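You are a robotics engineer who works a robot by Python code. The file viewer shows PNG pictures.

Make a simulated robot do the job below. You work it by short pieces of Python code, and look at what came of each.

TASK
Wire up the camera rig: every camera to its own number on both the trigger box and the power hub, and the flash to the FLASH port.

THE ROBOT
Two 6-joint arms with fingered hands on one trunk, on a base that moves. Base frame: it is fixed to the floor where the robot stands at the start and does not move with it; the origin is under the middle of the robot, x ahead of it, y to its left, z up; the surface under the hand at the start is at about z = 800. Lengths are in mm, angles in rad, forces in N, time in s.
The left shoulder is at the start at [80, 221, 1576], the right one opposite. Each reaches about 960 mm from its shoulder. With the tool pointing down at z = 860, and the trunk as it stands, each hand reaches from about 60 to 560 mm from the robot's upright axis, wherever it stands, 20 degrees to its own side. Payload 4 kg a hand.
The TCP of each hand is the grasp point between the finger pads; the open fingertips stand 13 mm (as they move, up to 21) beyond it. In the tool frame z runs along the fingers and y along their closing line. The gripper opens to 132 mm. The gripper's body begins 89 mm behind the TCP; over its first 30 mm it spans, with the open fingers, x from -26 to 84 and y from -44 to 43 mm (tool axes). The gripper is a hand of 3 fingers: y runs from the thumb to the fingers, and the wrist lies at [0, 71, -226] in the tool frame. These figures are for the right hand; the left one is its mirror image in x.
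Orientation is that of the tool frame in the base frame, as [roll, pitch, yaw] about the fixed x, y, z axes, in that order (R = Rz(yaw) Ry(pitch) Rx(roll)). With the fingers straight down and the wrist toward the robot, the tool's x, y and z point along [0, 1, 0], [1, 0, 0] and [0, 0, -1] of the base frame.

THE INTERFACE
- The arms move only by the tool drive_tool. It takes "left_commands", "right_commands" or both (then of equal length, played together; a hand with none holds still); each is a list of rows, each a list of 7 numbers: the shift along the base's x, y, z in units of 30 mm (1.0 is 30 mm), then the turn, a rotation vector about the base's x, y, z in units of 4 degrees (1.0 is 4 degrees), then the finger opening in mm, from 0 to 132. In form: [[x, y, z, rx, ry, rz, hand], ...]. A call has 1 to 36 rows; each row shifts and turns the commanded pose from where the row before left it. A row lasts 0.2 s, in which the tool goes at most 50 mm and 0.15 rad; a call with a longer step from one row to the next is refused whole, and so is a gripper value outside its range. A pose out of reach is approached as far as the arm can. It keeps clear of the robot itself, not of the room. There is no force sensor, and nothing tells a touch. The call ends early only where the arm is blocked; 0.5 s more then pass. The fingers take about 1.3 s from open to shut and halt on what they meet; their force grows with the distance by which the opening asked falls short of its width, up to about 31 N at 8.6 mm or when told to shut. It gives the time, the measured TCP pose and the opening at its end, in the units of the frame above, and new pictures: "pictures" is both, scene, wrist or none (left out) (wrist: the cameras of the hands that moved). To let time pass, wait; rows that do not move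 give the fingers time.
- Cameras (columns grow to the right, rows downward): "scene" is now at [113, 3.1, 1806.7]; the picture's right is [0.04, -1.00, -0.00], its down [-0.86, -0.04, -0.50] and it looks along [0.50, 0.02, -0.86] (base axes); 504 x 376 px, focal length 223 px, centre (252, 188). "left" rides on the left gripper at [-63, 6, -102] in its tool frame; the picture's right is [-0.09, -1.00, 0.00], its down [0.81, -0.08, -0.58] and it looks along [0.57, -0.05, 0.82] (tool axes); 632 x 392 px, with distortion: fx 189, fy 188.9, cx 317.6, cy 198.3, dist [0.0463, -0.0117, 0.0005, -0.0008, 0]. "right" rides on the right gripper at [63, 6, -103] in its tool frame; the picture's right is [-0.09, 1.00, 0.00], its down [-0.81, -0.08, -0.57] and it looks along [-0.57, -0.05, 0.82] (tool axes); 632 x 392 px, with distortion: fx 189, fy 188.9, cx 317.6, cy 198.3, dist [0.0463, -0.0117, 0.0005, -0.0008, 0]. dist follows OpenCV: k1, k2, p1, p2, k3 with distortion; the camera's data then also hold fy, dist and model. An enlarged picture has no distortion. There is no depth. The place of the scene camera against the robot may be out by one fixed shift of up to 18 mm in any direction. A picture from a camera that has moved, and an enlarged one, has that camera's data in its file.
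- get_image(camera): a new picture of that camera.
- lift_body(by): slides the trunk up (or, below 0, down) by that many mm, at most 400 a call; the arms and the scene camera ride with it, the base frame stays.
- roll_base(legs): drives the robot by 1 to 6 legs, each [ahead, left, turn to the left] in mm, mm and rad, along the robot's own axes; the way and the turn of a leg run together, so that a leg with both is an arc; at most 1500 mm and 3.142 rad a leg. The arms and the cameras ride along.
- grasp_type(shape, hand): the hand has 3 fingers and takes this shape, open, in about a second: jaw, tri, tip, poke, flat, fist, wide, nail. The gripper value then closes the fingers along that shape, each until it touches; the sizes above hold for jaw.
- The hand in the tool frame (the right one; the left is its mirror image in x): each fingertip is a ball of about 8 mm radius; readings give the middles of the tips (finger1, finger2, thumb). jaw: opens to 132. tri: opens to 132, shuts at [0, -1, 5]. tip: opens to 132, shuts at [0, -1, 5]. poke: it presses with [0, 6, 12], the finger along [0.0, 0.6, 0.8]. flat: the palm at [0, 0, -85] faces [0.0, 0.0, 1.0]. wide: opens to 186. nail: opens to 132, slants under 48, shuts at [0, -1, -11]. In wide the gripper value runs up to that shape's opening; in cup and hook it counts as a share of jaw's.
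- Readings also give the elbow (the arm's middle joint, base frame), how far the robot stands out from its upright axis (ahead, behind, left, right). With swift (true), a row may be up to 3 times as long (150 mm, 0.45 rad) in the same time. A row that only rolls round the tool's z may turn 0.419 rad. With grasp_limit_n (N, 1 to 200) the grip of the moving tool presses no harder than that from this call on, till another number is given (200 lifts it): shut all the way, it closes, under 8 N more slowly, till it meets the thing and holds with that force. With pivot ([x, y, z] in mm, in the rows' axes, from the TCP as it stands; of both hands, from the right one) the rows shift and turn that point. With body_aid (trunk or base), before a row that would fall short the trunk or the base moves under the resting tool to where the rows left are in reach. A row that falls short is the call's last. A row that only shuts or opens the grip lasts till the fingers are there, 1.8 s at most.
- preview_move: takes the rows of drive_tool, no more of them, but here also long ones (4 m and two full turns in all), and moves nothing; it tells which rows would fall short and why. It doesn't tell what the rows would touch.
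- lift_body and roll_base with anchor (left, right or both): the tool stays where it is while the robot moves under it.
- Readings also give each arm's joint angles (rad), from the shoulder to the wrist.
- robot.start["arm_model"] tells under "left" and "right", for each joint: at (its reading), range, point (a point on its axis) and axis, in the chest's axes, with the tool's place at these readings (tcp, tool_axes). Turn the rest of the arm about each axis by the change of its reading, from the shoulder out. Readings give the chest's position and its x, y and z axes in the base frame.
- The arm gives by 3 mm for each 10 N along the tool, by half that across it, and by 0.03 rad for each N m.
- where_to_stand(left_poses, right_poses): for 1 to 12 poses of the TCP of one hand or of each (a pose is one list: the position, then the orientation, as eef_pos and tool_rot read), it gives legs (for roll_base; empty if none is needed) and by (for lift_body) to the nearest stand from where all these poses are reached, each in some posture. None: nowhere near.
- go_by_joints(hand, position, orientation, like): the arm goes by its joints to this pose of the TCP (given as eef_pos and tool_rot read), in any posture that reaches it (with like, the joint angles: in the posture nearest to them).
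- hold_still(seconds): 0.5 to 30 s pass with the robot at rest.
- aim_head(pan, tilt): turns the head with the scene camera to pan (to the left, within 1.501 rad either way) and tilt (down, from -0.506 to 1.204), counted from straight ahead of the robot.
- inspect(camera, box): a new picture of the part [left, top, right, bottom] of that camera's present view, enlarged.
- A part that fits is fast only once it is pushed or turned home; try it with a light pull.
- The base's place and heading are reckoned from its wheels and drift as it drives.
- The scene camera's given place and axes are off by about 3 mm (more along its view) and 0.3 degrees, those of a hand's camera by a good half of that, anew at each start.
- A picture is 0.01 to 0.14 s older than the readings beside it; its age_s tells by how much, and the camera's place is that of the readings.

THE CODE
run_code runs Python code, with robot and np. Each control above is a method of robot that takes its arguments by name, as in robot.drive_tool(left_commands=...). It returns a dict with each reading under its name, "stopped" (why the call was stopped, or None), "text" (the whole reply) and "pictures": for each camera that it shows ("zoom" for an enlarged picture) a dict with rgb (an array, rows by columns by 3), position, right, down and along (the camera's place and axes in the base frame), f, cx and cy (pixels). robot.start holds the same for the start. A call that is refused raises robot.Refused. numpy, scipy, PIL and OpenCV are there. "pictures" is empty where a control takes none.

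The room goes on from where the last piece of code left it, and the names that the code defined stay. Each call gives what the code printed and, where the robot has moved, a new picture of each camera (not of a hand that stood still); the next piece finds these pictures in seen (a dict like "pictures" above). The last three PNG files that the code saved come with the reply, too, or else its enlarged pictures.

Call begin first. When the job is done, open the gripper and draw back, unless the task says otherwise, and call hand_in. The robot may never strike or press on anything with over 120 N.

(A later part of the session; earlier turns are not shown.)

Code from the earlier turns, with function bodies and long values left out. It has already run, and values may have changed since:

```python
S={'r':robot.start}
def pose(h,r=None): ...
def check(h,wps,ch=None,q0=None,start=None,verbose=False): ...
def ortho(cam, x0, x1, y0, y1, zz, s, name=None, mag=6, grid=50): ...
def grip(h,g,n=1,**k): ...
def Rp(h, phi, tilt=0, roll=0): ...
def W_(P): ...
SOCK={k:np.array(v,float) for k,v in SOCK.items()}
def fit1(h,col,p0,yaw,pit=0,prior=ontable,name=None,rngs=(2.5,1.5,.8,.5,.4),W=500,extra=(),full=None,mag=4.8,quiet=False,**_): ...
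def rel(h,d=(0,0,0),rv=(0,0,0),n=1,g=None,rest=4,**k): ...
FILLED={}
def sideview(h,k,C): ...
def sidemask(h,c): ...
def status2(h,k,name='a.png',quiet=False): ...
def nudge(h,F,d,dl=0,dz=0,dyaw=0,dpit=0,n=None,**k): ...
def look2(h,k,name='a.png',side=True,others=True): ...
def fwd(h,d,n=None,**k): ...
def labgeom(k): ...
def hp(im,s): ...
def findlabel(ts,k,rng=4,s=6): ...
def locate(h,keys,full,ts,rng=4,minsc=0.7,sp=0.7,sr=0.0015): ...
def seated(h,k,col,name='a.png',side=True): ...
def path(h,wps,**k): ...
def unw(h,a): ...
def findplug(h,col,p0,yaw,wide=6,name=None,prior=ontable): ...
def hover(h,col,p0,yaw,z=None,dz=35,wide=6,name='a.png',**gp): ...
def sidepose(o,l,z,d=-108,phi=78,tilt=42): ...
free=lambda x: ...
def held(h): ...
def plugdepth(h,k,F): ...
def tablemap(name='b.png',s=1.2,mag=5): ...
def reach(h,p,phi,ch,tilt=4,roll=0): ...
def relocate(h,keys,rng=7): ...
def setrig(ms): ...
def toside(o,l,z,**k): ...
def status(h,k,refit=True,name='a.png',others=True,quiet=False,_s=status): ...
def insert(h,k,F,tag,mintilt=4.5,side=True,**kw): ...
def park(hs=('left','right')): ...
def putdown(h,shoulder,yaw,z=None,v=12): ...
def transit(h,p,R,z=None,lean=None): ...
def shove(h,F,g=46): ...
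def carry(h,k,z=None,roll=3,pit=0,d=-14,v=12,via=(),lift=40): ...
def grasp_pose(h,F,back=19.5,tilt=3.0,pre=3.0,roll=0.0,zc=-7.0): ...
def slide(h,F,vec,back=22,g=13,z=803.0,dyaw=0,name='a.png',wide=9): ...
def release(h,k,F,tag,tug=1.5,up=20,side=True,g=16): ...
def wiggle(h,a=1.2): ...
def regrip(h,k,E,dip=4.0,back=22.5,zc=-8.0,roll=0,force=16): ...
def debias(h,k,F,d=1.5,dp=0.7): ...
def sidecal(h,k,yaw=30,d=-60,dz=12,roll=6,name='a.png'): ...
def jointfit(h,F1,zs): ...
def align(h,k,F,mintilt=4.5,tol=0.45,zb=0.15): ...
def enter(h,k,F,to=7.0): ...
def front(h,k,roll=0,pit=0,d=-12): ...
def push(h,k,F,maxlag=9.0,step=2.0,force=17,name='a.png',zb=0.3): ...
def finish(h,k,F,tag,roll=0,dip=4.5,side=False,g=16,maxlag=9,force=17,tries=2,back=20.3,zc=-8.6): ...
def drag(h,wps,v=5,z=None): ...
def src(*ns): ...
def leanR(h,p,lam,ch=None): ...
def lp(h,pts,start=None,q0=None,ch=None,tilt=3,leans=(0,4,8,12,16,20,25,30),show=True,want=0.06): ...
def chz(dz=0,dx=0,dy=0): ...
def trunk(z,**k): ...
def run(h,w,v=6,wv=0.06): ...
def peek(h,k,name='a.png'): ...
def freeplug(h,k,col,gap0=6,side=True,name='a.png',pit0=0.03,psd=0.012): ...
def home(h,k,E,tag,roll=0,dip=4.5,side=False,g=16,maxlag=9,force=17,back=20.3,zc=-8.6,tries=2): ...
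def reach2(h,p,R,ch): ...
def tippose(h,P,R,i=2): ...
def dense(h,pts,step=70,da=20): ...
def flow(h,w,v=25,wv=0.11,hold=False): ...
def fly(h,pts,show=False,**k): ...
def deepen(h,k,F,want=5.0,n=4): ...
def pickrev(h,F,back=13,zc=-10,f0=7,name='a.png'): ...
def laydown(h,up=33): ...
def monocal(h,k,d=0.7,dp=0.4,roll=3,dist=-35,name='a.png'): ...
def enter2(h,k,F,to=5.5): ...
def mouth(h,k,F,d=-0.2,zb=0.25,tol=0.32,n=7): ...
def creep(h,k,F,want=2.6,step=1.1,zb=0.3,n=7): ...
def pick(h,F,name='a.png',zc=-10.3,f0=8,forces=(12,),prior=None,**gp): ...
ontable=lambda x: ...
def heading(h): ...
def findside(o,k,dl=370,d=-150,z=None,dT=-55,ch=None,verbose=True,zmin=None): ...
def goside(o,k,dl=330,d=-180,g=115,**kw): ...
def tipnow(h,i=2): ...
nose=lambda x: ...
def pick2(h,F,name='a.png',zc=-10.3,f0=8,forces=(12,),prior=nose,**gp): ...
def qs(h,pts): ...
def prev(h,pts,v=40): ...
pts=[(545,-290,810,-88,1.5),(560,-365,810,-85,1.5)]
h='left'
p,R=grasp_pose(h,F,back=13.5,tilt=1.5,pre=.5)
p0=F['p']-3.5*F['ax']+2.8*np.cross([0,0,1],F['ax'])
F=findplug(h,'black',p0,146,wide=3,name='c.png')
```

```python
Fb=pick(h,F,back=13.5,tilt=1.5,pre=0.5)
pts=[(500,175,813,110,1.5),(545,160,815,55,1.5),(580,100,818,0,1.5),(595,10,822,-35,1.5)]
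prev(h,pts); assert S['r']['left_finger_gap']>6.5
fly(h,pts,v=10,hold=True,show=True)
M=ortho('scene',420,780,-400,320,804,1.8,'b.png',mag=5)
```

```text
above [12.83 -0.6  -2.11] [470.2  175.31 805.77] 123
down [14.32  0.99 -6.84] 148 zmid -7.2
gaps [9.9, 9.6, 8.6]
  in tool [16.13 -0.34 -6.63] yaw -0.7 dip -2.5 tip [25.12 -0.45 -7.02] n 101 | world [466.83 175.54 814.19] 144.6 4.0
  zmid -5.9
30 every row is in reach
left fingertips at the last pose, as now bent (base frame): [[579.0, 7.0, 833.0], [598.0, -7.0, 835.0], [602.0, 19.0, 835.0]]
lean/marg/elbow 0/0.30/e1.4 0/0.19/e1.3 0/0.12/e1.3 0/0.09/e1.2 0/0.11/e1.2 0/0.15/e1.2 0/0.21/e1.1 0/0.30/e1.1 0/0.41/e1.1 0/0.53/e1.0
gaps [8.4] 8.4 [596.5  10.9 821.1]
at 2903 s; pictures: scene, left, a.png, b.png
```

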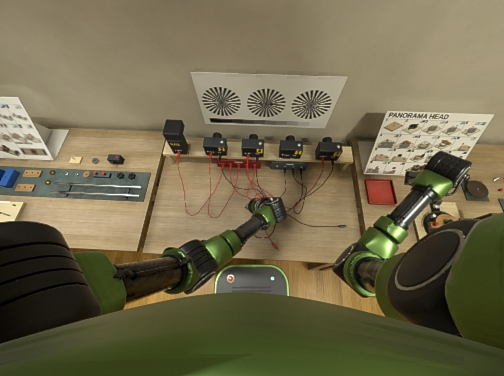

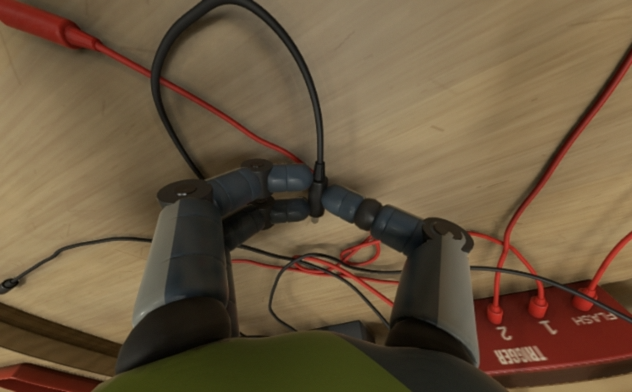

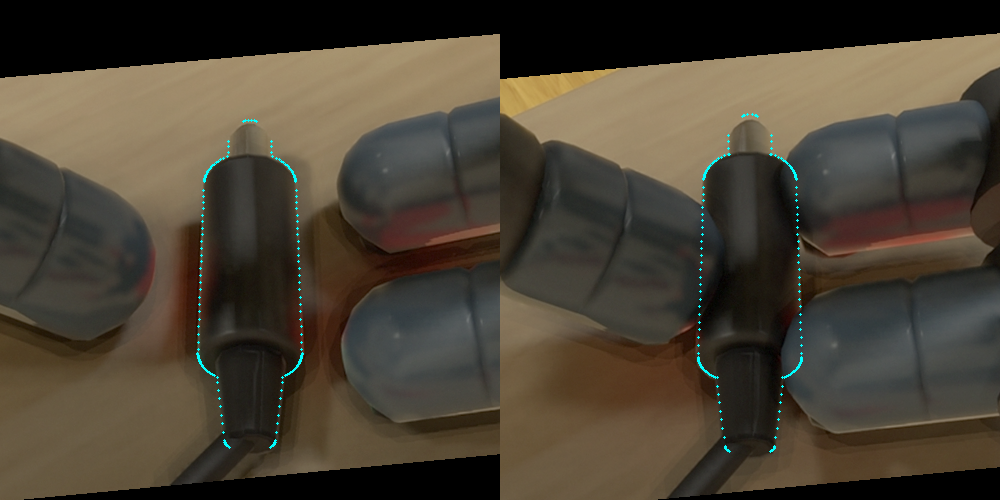

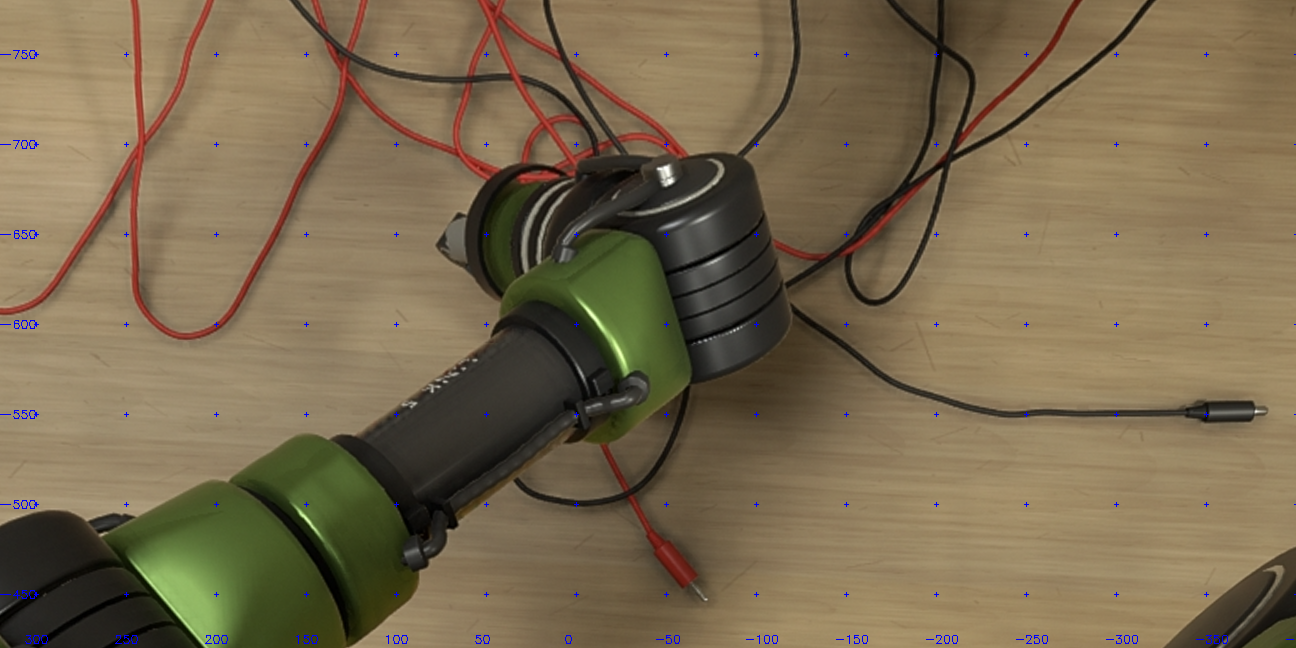

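```python
print(pose('right')[0]); trunk(1480,anchor='left'); print(S['r']['left_finger_gap'])
pts=[(610,-55,840,-30,1.5),(670,-92,845,-12,1.5),(740,-90,828,-2,1.5),(785,-82,814,0,1.5)]
qs(h,pts); prev(h,pts)
```

```text
[ 640.9 -549.9 1079. ]
chest [204.4, 46.0, 1483.5]
8.1
lean/marg/elbow 0/0.28/e1.2 0/0.25/e1.0 0/0.28/e0.7 4/0.30/e0.5 12/0.25/e0.4 25/0.29/e0.5
[610. -55. 840. -30.] [-0.91  0.28  0.    1.2  -0.65 -1.73 -1.19] 0.276 1.68
[640. -74. 842. -21.] [-0.88  0.42  0.    0.99 -0.61 -1.75 -1.05] 0.253 1.75
[670. -92. 845. -12.] [-0.85  0.6   0.    0.7  -0.56 -1.73 -0.88] 0.256 1.73
[705. -91. 836.  -7.] [-0.8   0.7   0.    0.5  -0.54 -1.6  -0.76] 0.334 1.6
[740. -90. 828.  -2.] [-0.76  0.72  0.    0.45 -0.54 -1.47 -0.63] 0.414 1.47
[785. -82. 814.   0.] [-0.71  0.65  0.    0.49 -0.6  -1.27 -0.49] 0.456 1.27
11 every row is in reach
left fingertips at the last pose, as now bent (base frame): [[769.0, -90.0, 821.0], [792.0, -89.0, 830.0], [781.0, -67.0, 822.0]]
at 2907 s; pictures: scene, right
```

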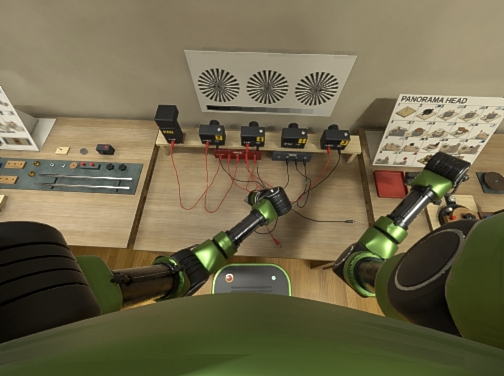

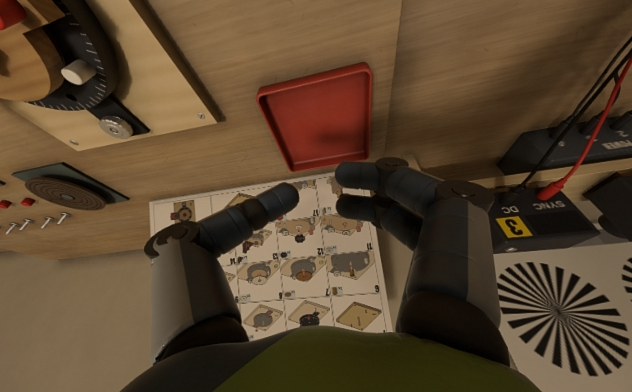

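```python
rel('right',[0,0,80],n=3)
fly(h,[(610,-55,840,-30,1.5),(640,-75,843,-20,1.5)],v=10,hold=True,show=True)
trunk(1410,anchor='left'); print(S['r']['left_finger_gap'],pose('right')[0])
pts=[(680,-92,843,-10,1.5),(735,-88,826,2,1.5),(770,-82,813,5,1.5)]
qs(h,pts); prev(h,pts)
```

```text
lean/marg/elbow 0/0.32/e1.3 0/0.28/e1.2 0/0.24/e1.0
gaps [8.1] 8.1 [640.7 -76.3 842.2]
chest [206.3, 45.8, 1410.8]
8.1 [ 639.9 -549.6  998.9]
lean/marg/elbow 4/0.08/e1.1 0/0.15/e0.5 8/0.27/e0.5
[680. -92. 843. -10.] [-0.84  0.5   0.    1.09 -0.59 -1.93 -0.98] 0.063 1.93
[735. -88. 826.   2.] [-0.75  0.83  0.    0.45 -0.49 -1.78 -0.75] 0.113 1.78
[770. -82. 813.   5.] [-0.71  0.8   0.    0.47 -0.49 -1.66 -0.67] 0.285 1.66
6 every row is in reach
left fingertips at the last pose, as now bent (base frame): [[757.0, -92.0, 823.0], [781.0, -90.0, 826.0], [767.0, -68.0, 824.0]]
at 2916 s; pictures: scene, right, left
```

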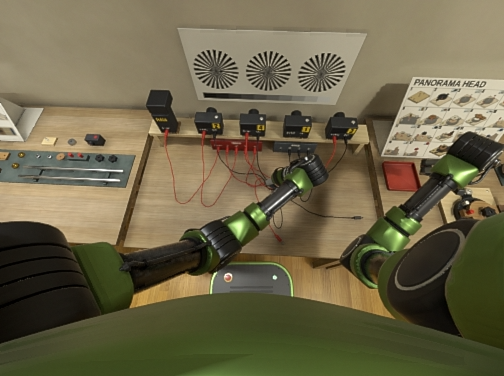

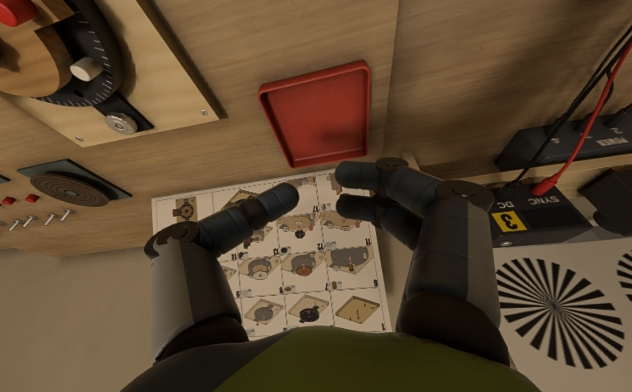

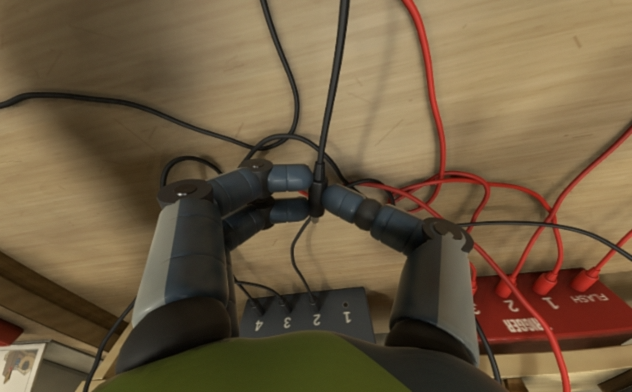

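```python
fly(h,[(680,-92,843,-10,1.5),(735,-90,826,0,1.5),(772,-86,815,2,1.5),(756,-86,809,2,1.5)],v=9,hold=True,show=True)
print(S['r']['left_joint angles'])
p,R=pose(h); rel(h,[0,0,801-p[2]],n=3); grip(h,14,6); grip(h,20,3); rel(h,[-5,0,30],n=3)
F=findplug(h,'black',[771,-86],2,wide=9,name='a.png'); print(F['p'],F['yaw'],F['n'])
```

```text
lean/marg/elbow 4/0.08/e1.1 0/0.15/e0.5 8/0.27/e0.5 8/0.32/e0.6
gaps [7.4] 7.5 [756.6 -85.3 809.1]
[-0.733, 0.695, 0.0, 0.667, -0.511, -1.716, -0.724]
black shoulder [764.91 -86.04 805.8 ] yaw 10.6 pit -0.0 n 41/198 sd [0.07 0.06 0.04] {0: (1, 0.26), 1: (38, 0.02), 3: (2, -0.01)}
[764.91 -86.04 805.8 ] 10.639621434613595 41
at 2929 s; pictures: scene, left, a.png
```

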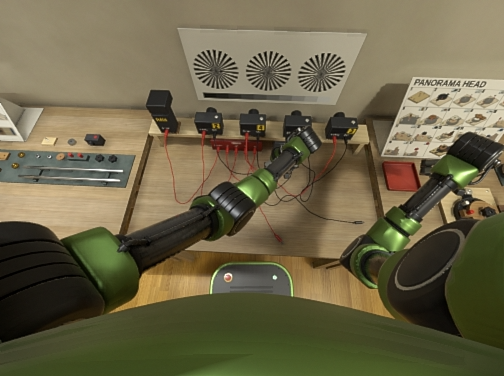

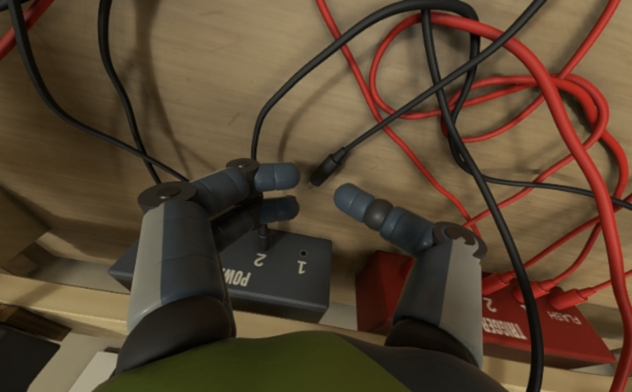

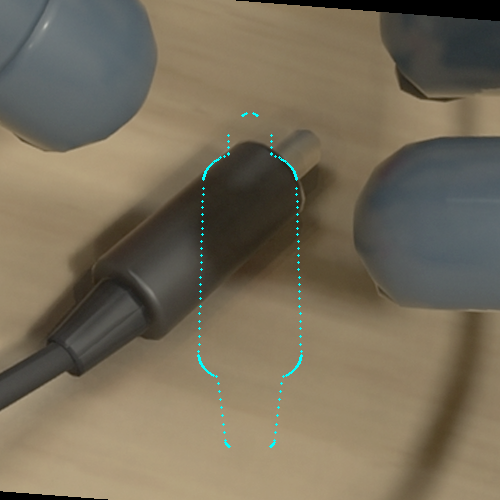

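```python
o=ortho('left',620,830,-160,60,806,4,'c.png',mag=2.2,grid=20)
fly(h,[(690,-90,880,-5,3),(630,0,930,0,5)],show=True)
trunk(1490)
park(['left'])
M=ortho('scene',440,880,-400,200,804,2.0,'b.png',mag=5)
```

```text
lean/marg/elbow 4/0.07/e1.0 16/0.08/e1.4 25/0.08/e1.8 30/0.08/e2.0
chest [204.6, 46.6, 1488.3]
at 2940 s; pictures: scene, right, left, c.png, b.png
```

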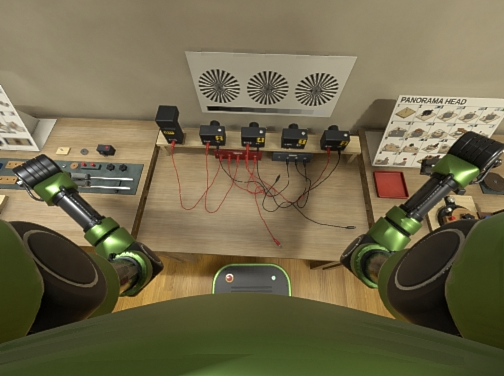

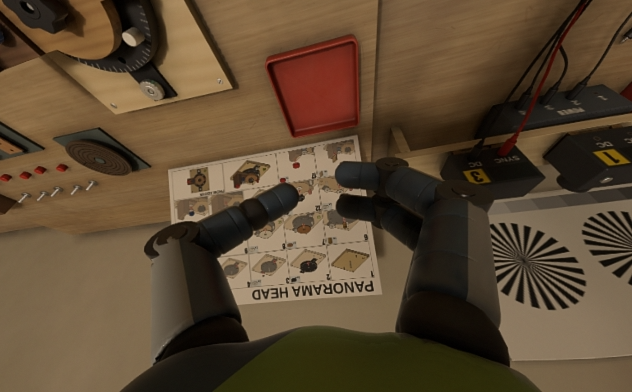

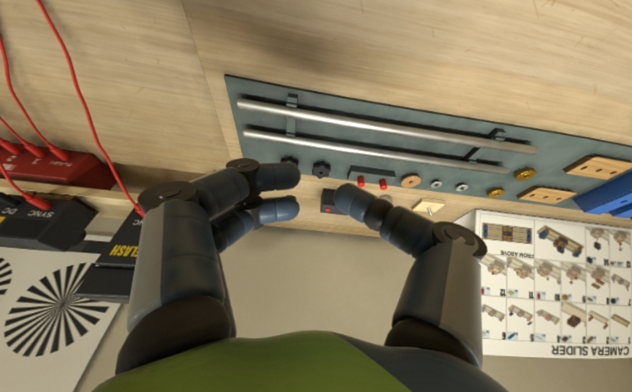

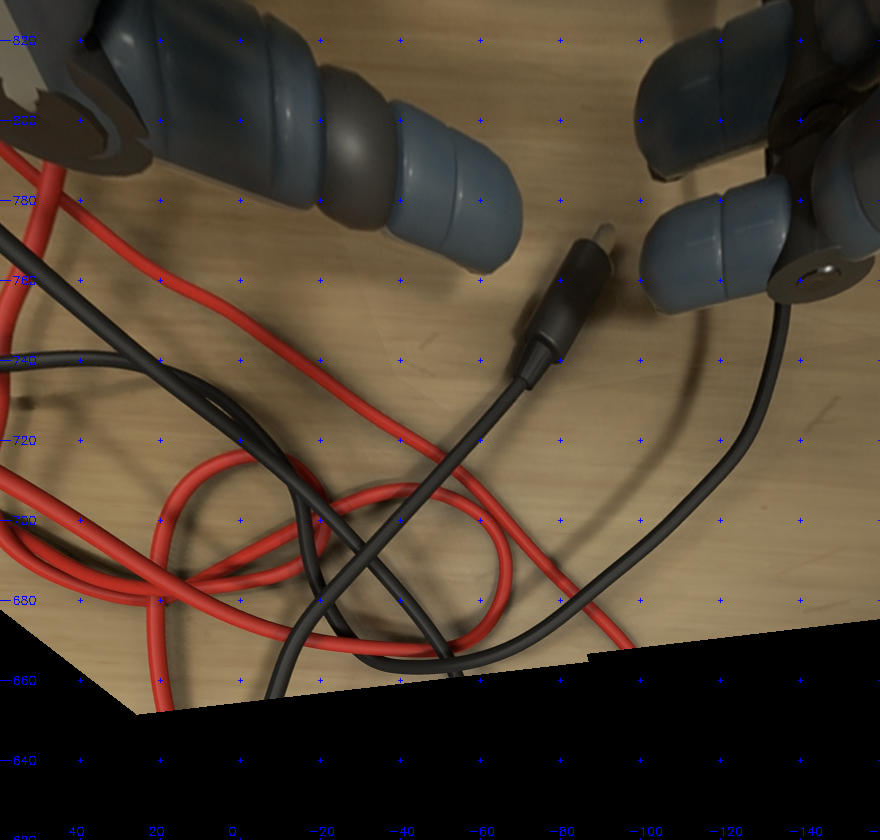

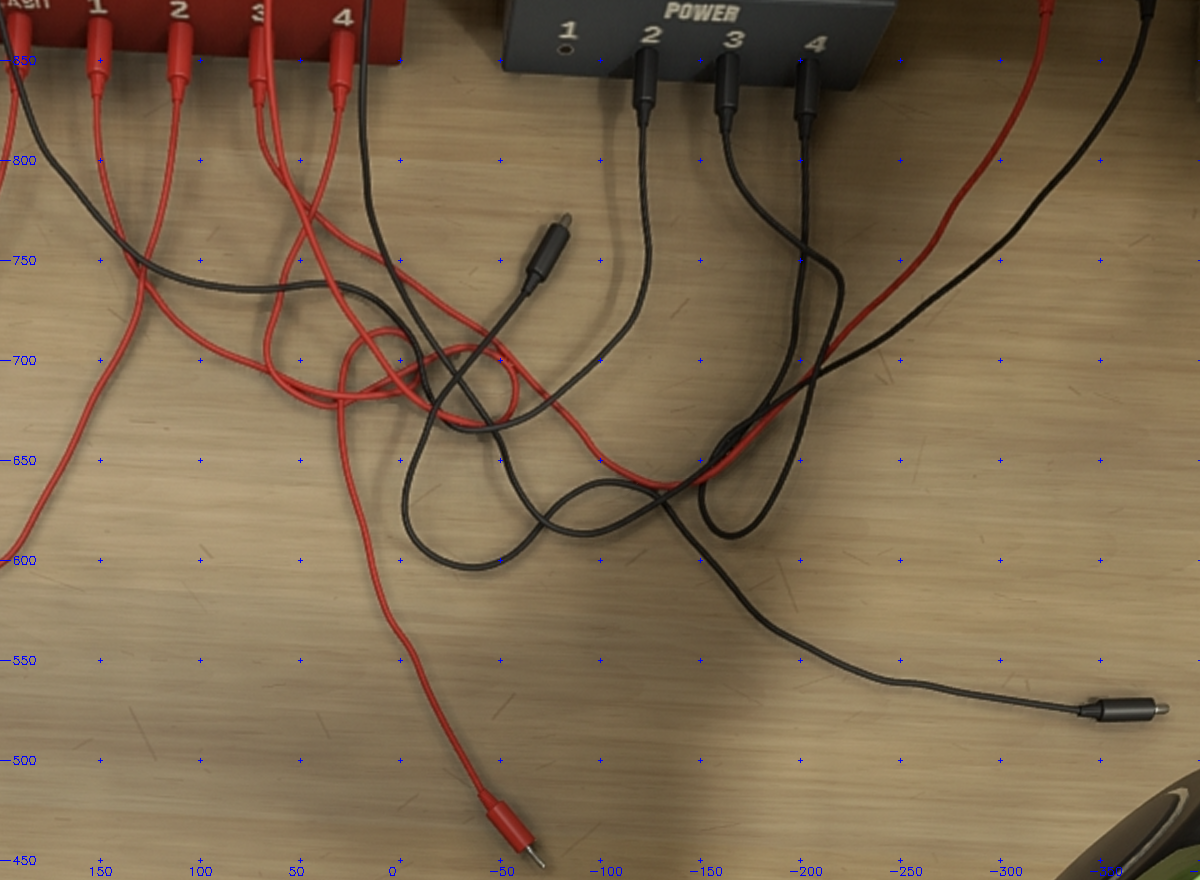

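```python
h='right'; k='P1'
fly(h,[(640,-300,980,-20,10),(700,-110,900,-28,3),(765,-88,845,-31,3)],show=True)
goside('left',k); rel('left',[18,0,-4],n=3)
F=findplug(h,'black',[767,-87],-31,wide=6,name='c.png'); print(F['p'],F['yaw'],F['n'])
F2=fit1(h,'black',F['p'],F['yaw'],-5,prior=nose,name='a.png',rngs=(2,1.2,.8,.5,.4)); print(F2['p'],F2['yaw'],F2['pit'],F2['n'])
```

```text
lean/marg/elbow 0/0.28/e1.9 0/0.25/e2.0 0/0.20/e2.0 0/0.15/e2.0 0/0.06/e1.9 8/0.08/e1.9 12/0.08/e1.8 16/0.10/e1.7 8/0.09/e1.3 0/0.13/e0.9
left P1 -180 (array([723.18, 141.74, 905.74]), (72, 40, np.float64(0.17), -1, 189, -60, 886))
black shoulder [765.75 -87.26 805.79] yaw -29.9 pit -0.0 n 237/238 sd [0.03 0.02 0.04] {0: (48, 0.01), 1: (56, -0.03), 2: (64, -0.04), 3: (10, -0.01), 4: (14, -0.11), 5: (18, 0.04), 6: (27, 0.1)}
[765.75 -87.26 805.79] -29.866541229053674 237
black shoulder [765.71 -87.24 805.71] yaw -29.9 pit -1.1 n 228/234 sd [0.06 0.04 0.12] {0: (48, 0.0), 1: (56, -0.01), 2: (62, -0.02), 3: (9, 0.02), 4: (14, 0.0), 5: (18, 0.04), 6: (21, 0.12)}
[765.71 -87.24 805.71] -29.908222597075806 -1.087506119018015 228
at 2960 s; pictures: scene, right, left, c.png, a.png
```

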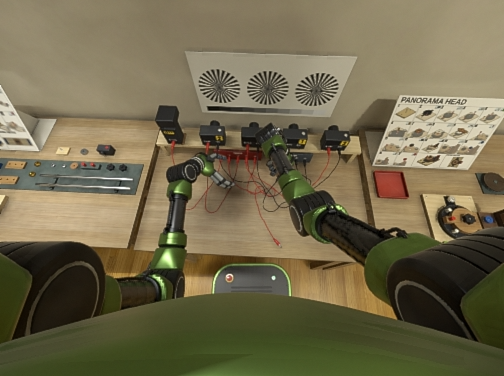

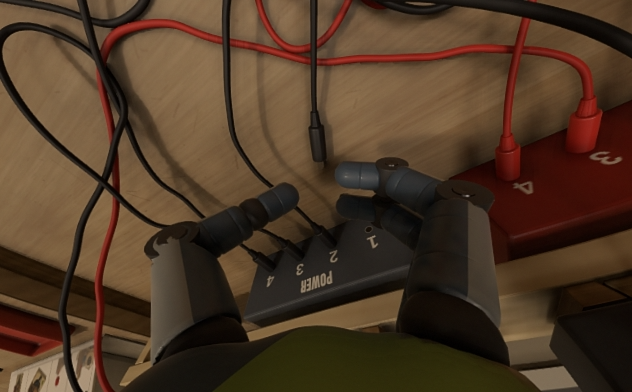

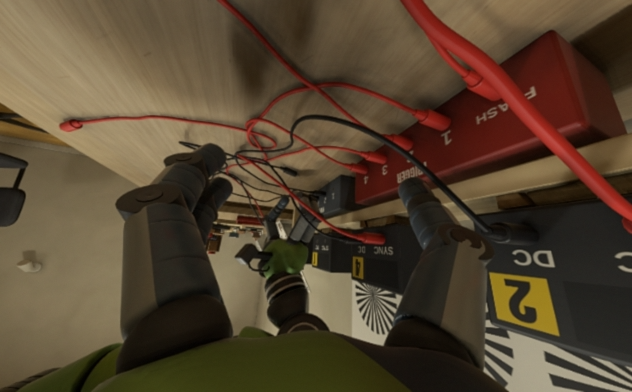

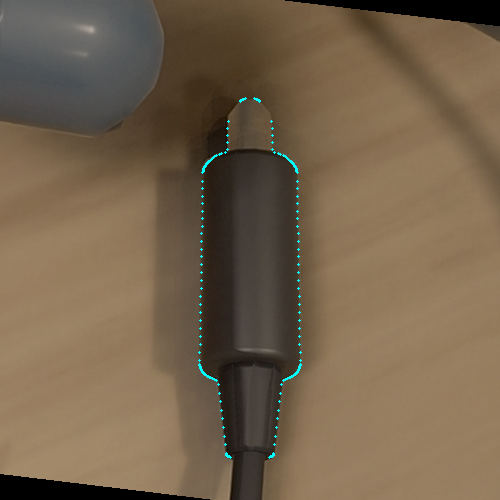

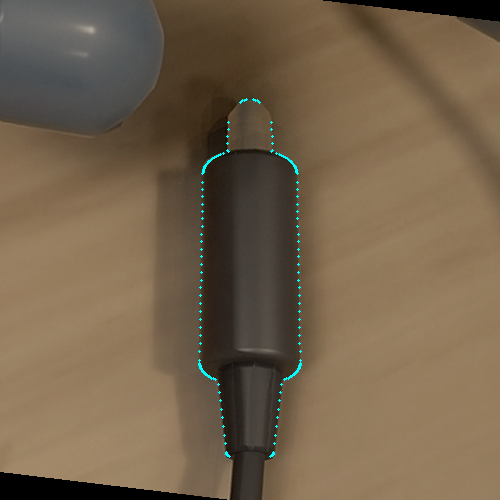

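```python
rel('left',[0,-35,0],n=3)
for hd,pt in [(-4,W_(SOCK[k]+[-17,0,-6])),(-30,np.array([750,-78,795.])),(17,W_(SOCK[k]+[-80,8,2]))]:
    c=check(h,[(pt,Rp(h,hd,4))]); print(pt,c)
print(S['r']['chest position'])
```

```text
[830.4  -87.22 815.93] {'q': array([-0.29,  0.78,  0.  ,  0.25, -0.69, -1.33, -0.91]), 'marg': np.float64(0.22), 'err': np.float64(0.0), 'minw': np.float64(1.33)}
[750. -78. 795.] {'q': array([-0.33,  0.51,  0.  ,  0.68, -0.49, -1.71, -0.64]), 'marg': np.float64(0.219), 'err': np.float64(0.0), 'minw': np.float64(1.71)}
[768.04 -75.19 823.93] {'q': array([-0.35,  0.31,  0.  ,  1.09, -0.71, -1.42, -1.38]), 'marg': np.float64(0.199), 'err': np.float64(0.0), 'minw': np.float64(1.42)}
[205.3, 46.5, 1488.6]
at 2962 s; pictures: scene, left
```

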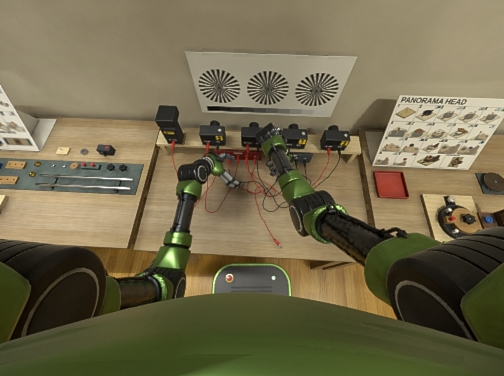

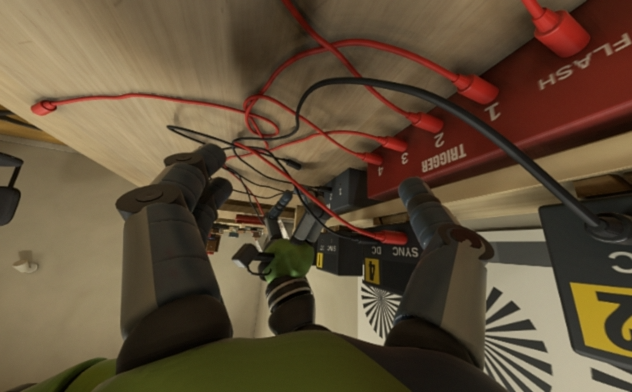

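```python
print(S['r']['left_joint angles'],S['r']['right_joint angles'])
rel(h,[0,0,-12],n=2)
trunk(1450,anchor='both'); print(S['r']['left_joint angles'],S['r']['right_joint angles'])
print(check(h,[(W_(SOCK[k]+[-17,0,-6]),Rp(h,-4,4))]))
F=findplug(h,'black',F['p'],F['yaw'],wide=3); assert F['n']>150
Fb=pick(h,F,back=16.8,tilt=3.5,pre=1.5,zc=-11)
```

```text
[-0.101, -0.07, 0.0, 1.655, 0.38, -0.698, -2.698] [-0.298, 0.457, 0.0, 0.939, -0.511, -1.881, -0.756]
chest [206.3, 46.5, 1452.2]
[-0.101, -0.077, 0.0, 1.766, 0.34, -0.796, -2.644] [-0.3, 0.438, 0.0, 1.038, -0.525, -1.951, -0.796]
{'q': array([-0.29,  0.6 ,  0.  ,  0.72, -0.67, -1.55, -1.09]), 'marg': np.float64(0.158), 'err': np.float64(0.0), 'minw': np.float64(1.55)}
black shoulder [764.79 -86.23 805.78] yaw -29.8 pit -0.0 n 232/232 sd [0.03 0.03 0.04] {0: (48, -0.01), 1: (54, -0.03), 2: (62, -0.09), 3: (10, -0.02), 4: (14, -0.06), 5: (18, 0.03), 6: (26, 0.04)}
above [-16.78  -1.85  -1.69] [764.33 -87.71 805.79] 129
down [-16.53  -0.68  -6.72] 123 zmid -7.6
gaps [8.5, 8.1, 7.7]
  in tool [-17.8   -2.87  -5.56] yaw -8.2 dip 2.5 tip [-26.7   -4.15  -5.17] n 88 | world [765.   -88.64 814.91] -36.9 0.6
  zmid -6.3
at 2973 s; pictures: scene, right, a.png
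```

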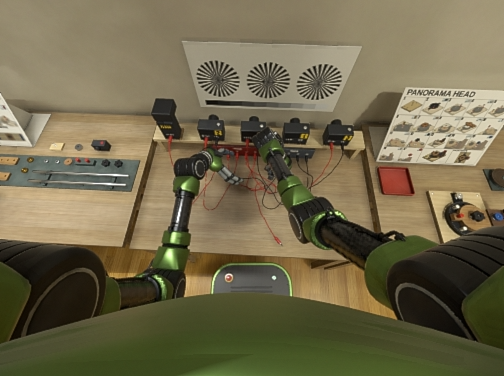

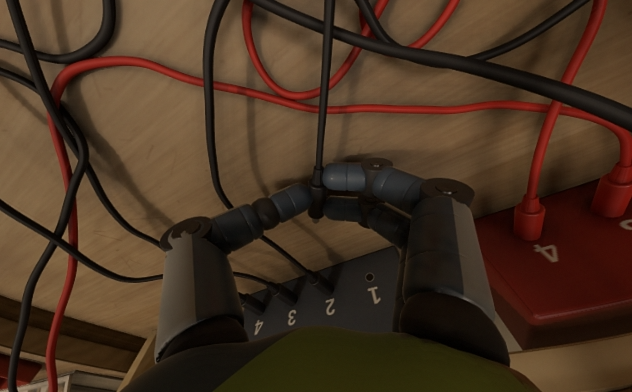

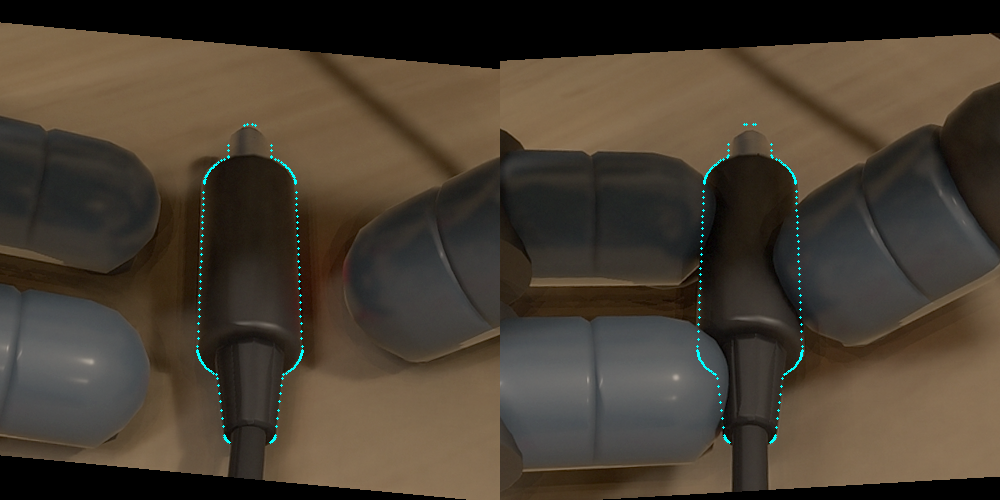

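```python
rel(h,[3,0,10],[0,0,15],n=4)
F=sidecal(h,k,yaw=16,d=-52,dz=6,roll=2); print(S['r']['right_finger_gap'])
```

```text
in tool [-15.61  -2.32  -6.07] yaw -7.5 dip 9.3 tip [-24.42  -3.49  -4.62] n 79 | world [784.94 -71.74 829.42] 13.2 -6.8
  depth corr [2.38 2.43 0.61]
P1 tip(d,l,z) [-52.18  16.44   4.16] yaw 16.9 pit -6.3 n 77 side 39 | mono [-53.72  15.88   5.87] -6.9 | slip [-1.52 -0.15  1.86] rings P1 p1 p4 1
hold [-17.13  -2.46  -4.21] dip 8.7
7.0
at 2979 s; pictures: scene, right, a.png
```

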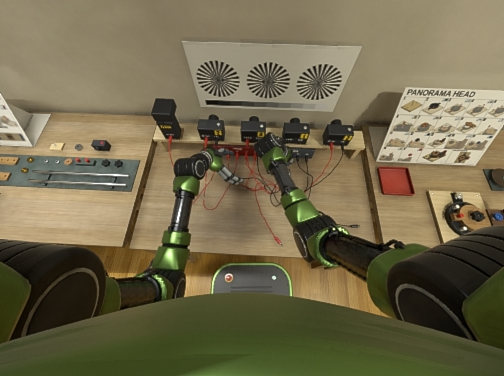

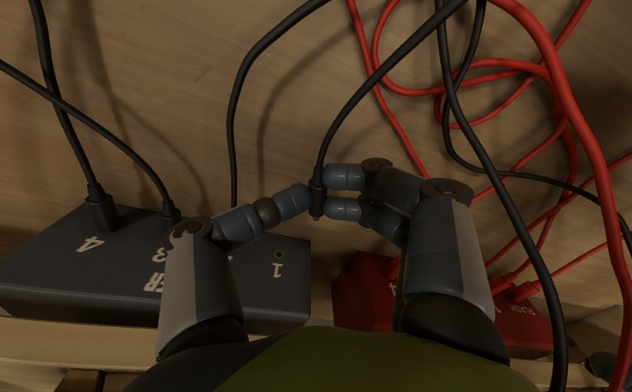

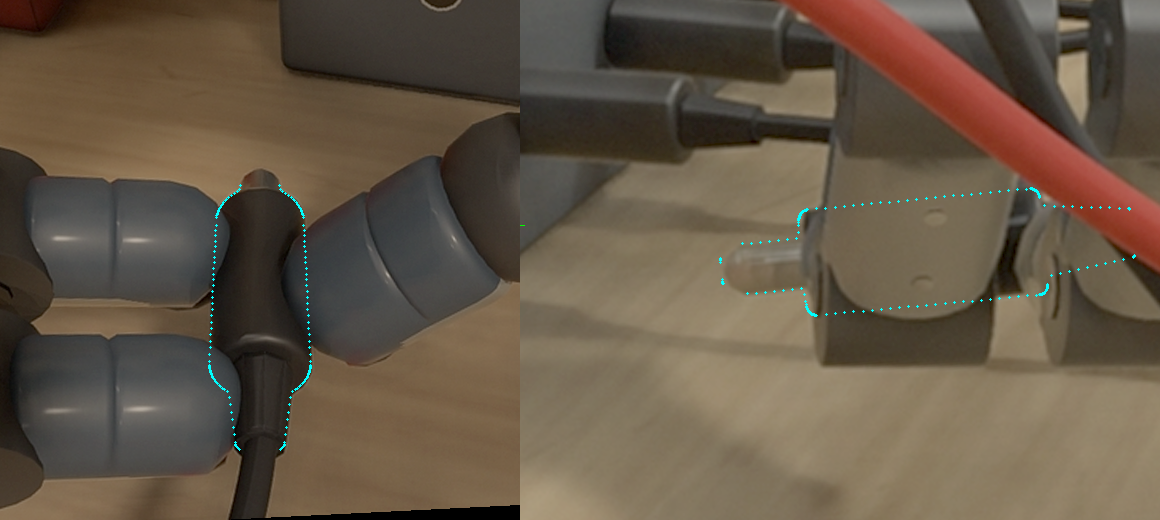

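```python
F=sidecal(h,k,yaw=22,d=-42,dz=3,roll=2); print(S['r']['right_finger_gap'])
```

```text
in tool [-15.56  -2.46  -6.1 ] yaw -7.8 dip 9.4 tip [-24.36  -3.68  -4.63] n 74 | world [795.6  -73.66 827.76] 18.4 -0.5
  depth corr [2.23 2.44 0.41]
P1 tip(d,l,z) [-41.46  15.88   3.91] yaw 22.0 pit 0.3 n 75 side 56 | mono [-43.    15.15   5.31] -0.5 | slip [-1.42 -0.15  1.81] rings P1 p1 p3 t4 1
hold [-16.99  -2.61  -4.29] dip 8.7
7.0
at 2982 s; pictures: scene, right, a.png
```

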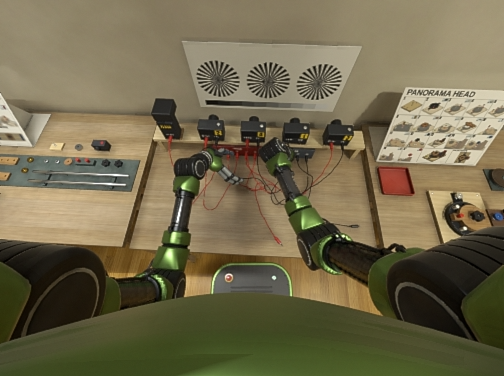

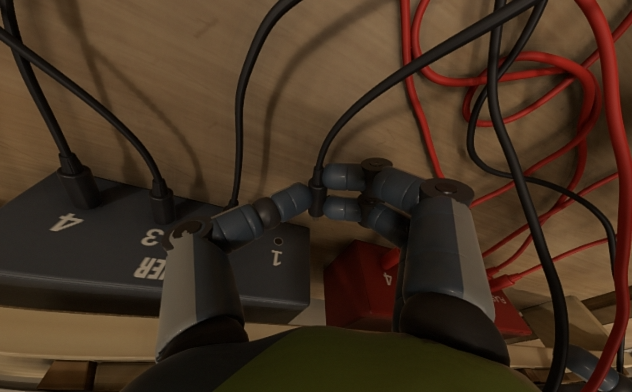

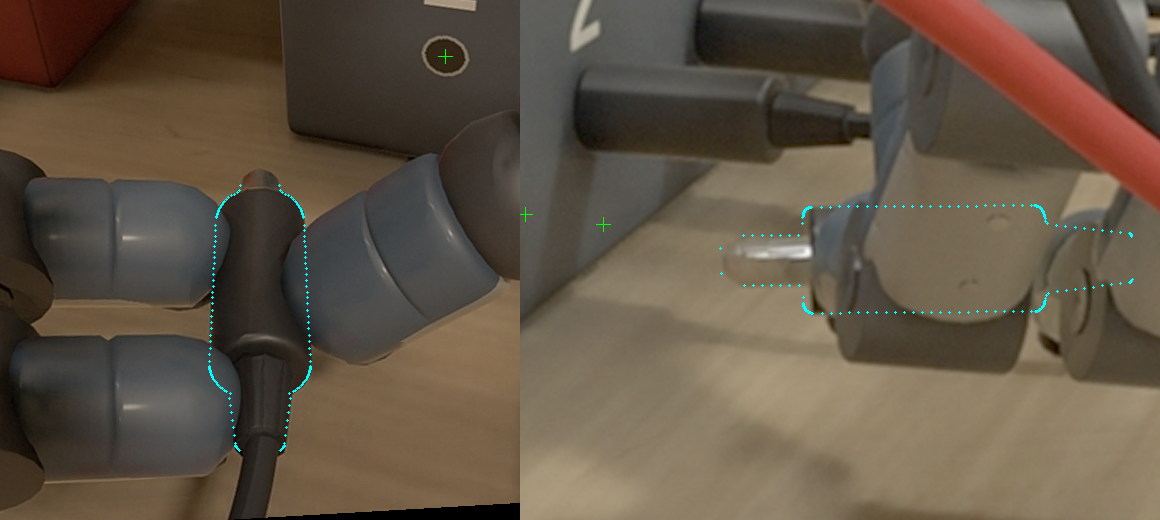

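```python
F=front(h,k); F=align(h,k,F,mintilt=3.2); print(S['r']['right_finger_gap'],S['r']['right_joint angles'])
F=mouth(h,k,F,n=5); F=creep(h,k,F); print(S['r']['right_finger_gap'])
```

```text
P1 [-10.49  -1.14   0.05] y0.3 p-0.4 6
dip 8.7, plug pitch 0.0
P1 [-1.77  0.27  0.17] y-0.3 p0.1 4
6.9 [-0.318, 0.428, 0.0, 0.995, -0.73, -1.506, -1.19]
P1 [ 0.34 -0.12  0.26] y-0.2 p0.1 3
hand [ 0.34 -0.12  0.26] plug depth 0.4 yaw 0.7 pit 0.6 n 78 grip 6.9
hand [1.02 0.14 0.37] plug depth 1.0 yaw 0.2 pit 0.4 n 77 grip 6.9
hand [ 1.68 -0.19  0.6 ] plug depth 1.7 yaw 0.8 pit 0.3 n 77 grip 6.9
hand [2.14 0.14 0.74] plug depth 2.1 yaw 0.2 pit 0.1 n 80 grip 6.9
hand [ 3.14 -0.08  0.18] plug depth 2.8 yaw 0.6 pit 0.5 n 75 grip 6.9
6.9
at 2992 s; pictures: scene, right, a.png
```

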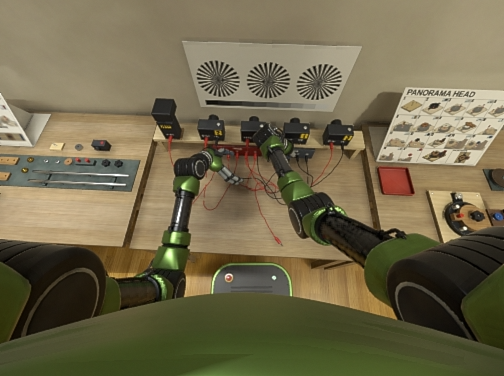

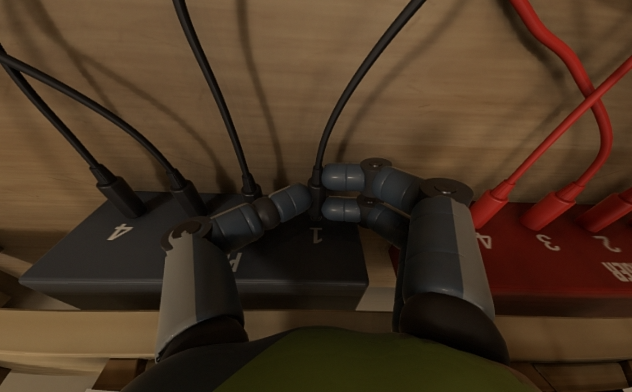

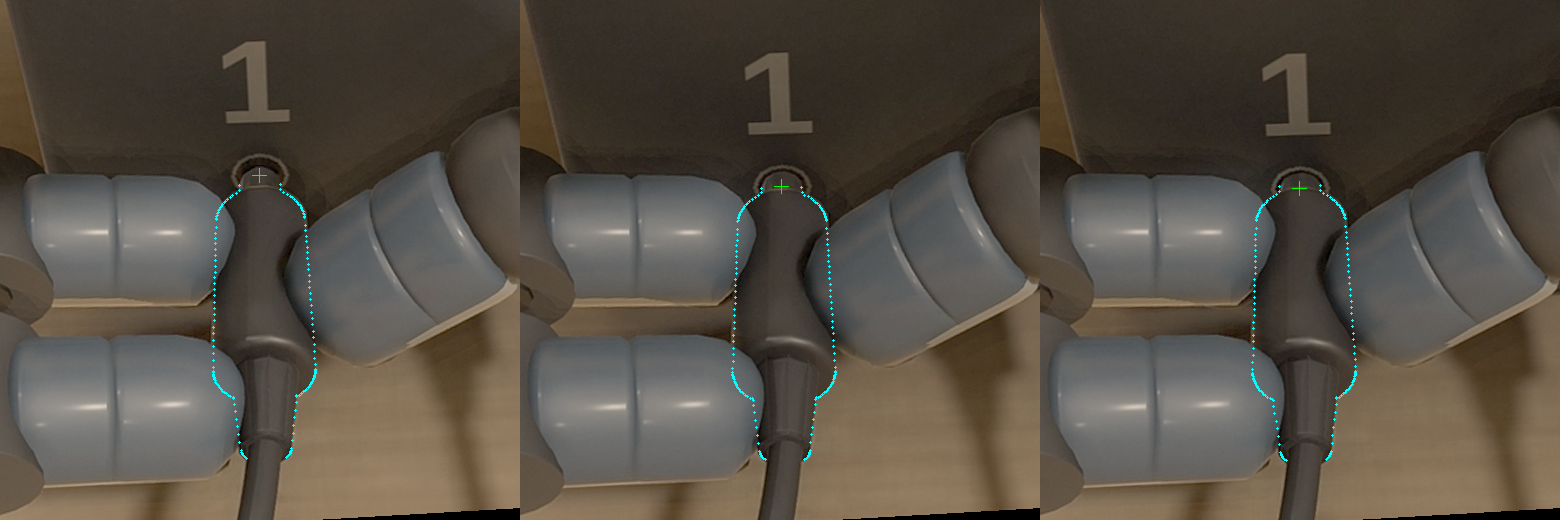

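```python
F=deepen(h,k,F,4.8,n=4); print(F['cmd'],F['tip'])
E=finish(h,k,F,'L2',roll=0,dip=4.5,side=False)
print(FILLED)
```

```text
hand [3.55 0.17 0.28] plug depth 3.2 yaw 0.1 pit 0.3 n 75 grip 7.0
hand [4.4  0.29 0.03] plug depth 3.9 yaw -0.1 pit 0.6 n 70 grip 7.3
hand [4.91 0.39 0.75] plug depth 4.6 yaw -0.3 pit 0.0 n 78 grip 7.3
hand [5.5  0.41 0.89] plug depth 5.1 yaw -0.5 pit -0.1 n 74 grip 7.3
9.944914675439051 [5.5  0.41 0.89]
plug [-3.12 -0.17 -0.18] yaw -0.2 pit 0.7 n 150
hold [-19.43  -0.88  -7.16] gap 5.7
P1 [ 5.58  0.15 -0.53] y0.3 p-0.1 3
cmd 7.6 hand [ 5.9   0.02 -0.34] gap 2.7 yaw 0.1 n 64 grip 5.8
cmd 9.6 hand [ 6.12 -0.13 -0.29] gap 2.6 yaw 0.2 n 60 grip 5.8
cmd 11.6 hand [ 6.42 -0.2   0.02] gap 2.3 yaw 0.2 n 51 grip 5.8
cmd 13.6 hand [ 7.06  0.07 -0.21] gap 2.1 yaw -0.2 n 57 grip 5.8
cmd 15.6 hand [ 7.65  0.04 -0.54] gap 1.9 yaw -0.4 n 59 grip 5.8
cmd 16.6 hand [ 7.8   0.02 -0.33] gap 1.7 yaw -0.4 n 58 grip 5.8
lag limit
plug [-2.54 -0.09 -0.17] yaw -1.0 pit 0.2 n 154
hold [-19.79  -1.13  -7.4 ] gap 5.5
P1 [ 6.36 -0.28  0.25] y0.0 p0.2 3
cmd 8.4 hand [ 6.65 -0.42 -0.12] gap 1.9 yaw 0.2 n 53 grip 5.9
cmd 10.4 hand [ 6.93 -0.37 -0.15] gap 1.7 yaw 0.4 n 51 grip 6.0
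cmd 12.4 hand [ 7.3  -0.25 -0.04] gap 1.6 yaw 0.5 n 49 grip 5.7
cmd 14.4 hand [ 7.67 -0.05 -0.32] gap 1.5 yaw -0.4 n 54 grip 6.4
cmd 16.4 hand [ 8.13 -0.31 -0.53] gap 2.0 yaw -1.7 n 54 grip 6.5
cmd 17.1 hand [ 8.26 -0.41 -0.21] gap 1.9 yaw -1.9 n 47 grip 6.6
lag limit
not home
Traceback (most recent call last):
  File "code303", line 2, in <module>
    E=finish(h,k,F,'L2',roll=0,dip=4.5,side=False)
  File "code97", line 25, in finish
    print('not home'); raise Short()
                       ^^^^^^^^^^^^^
Short
at 3036 s; pictures: scene, right, a.png
```

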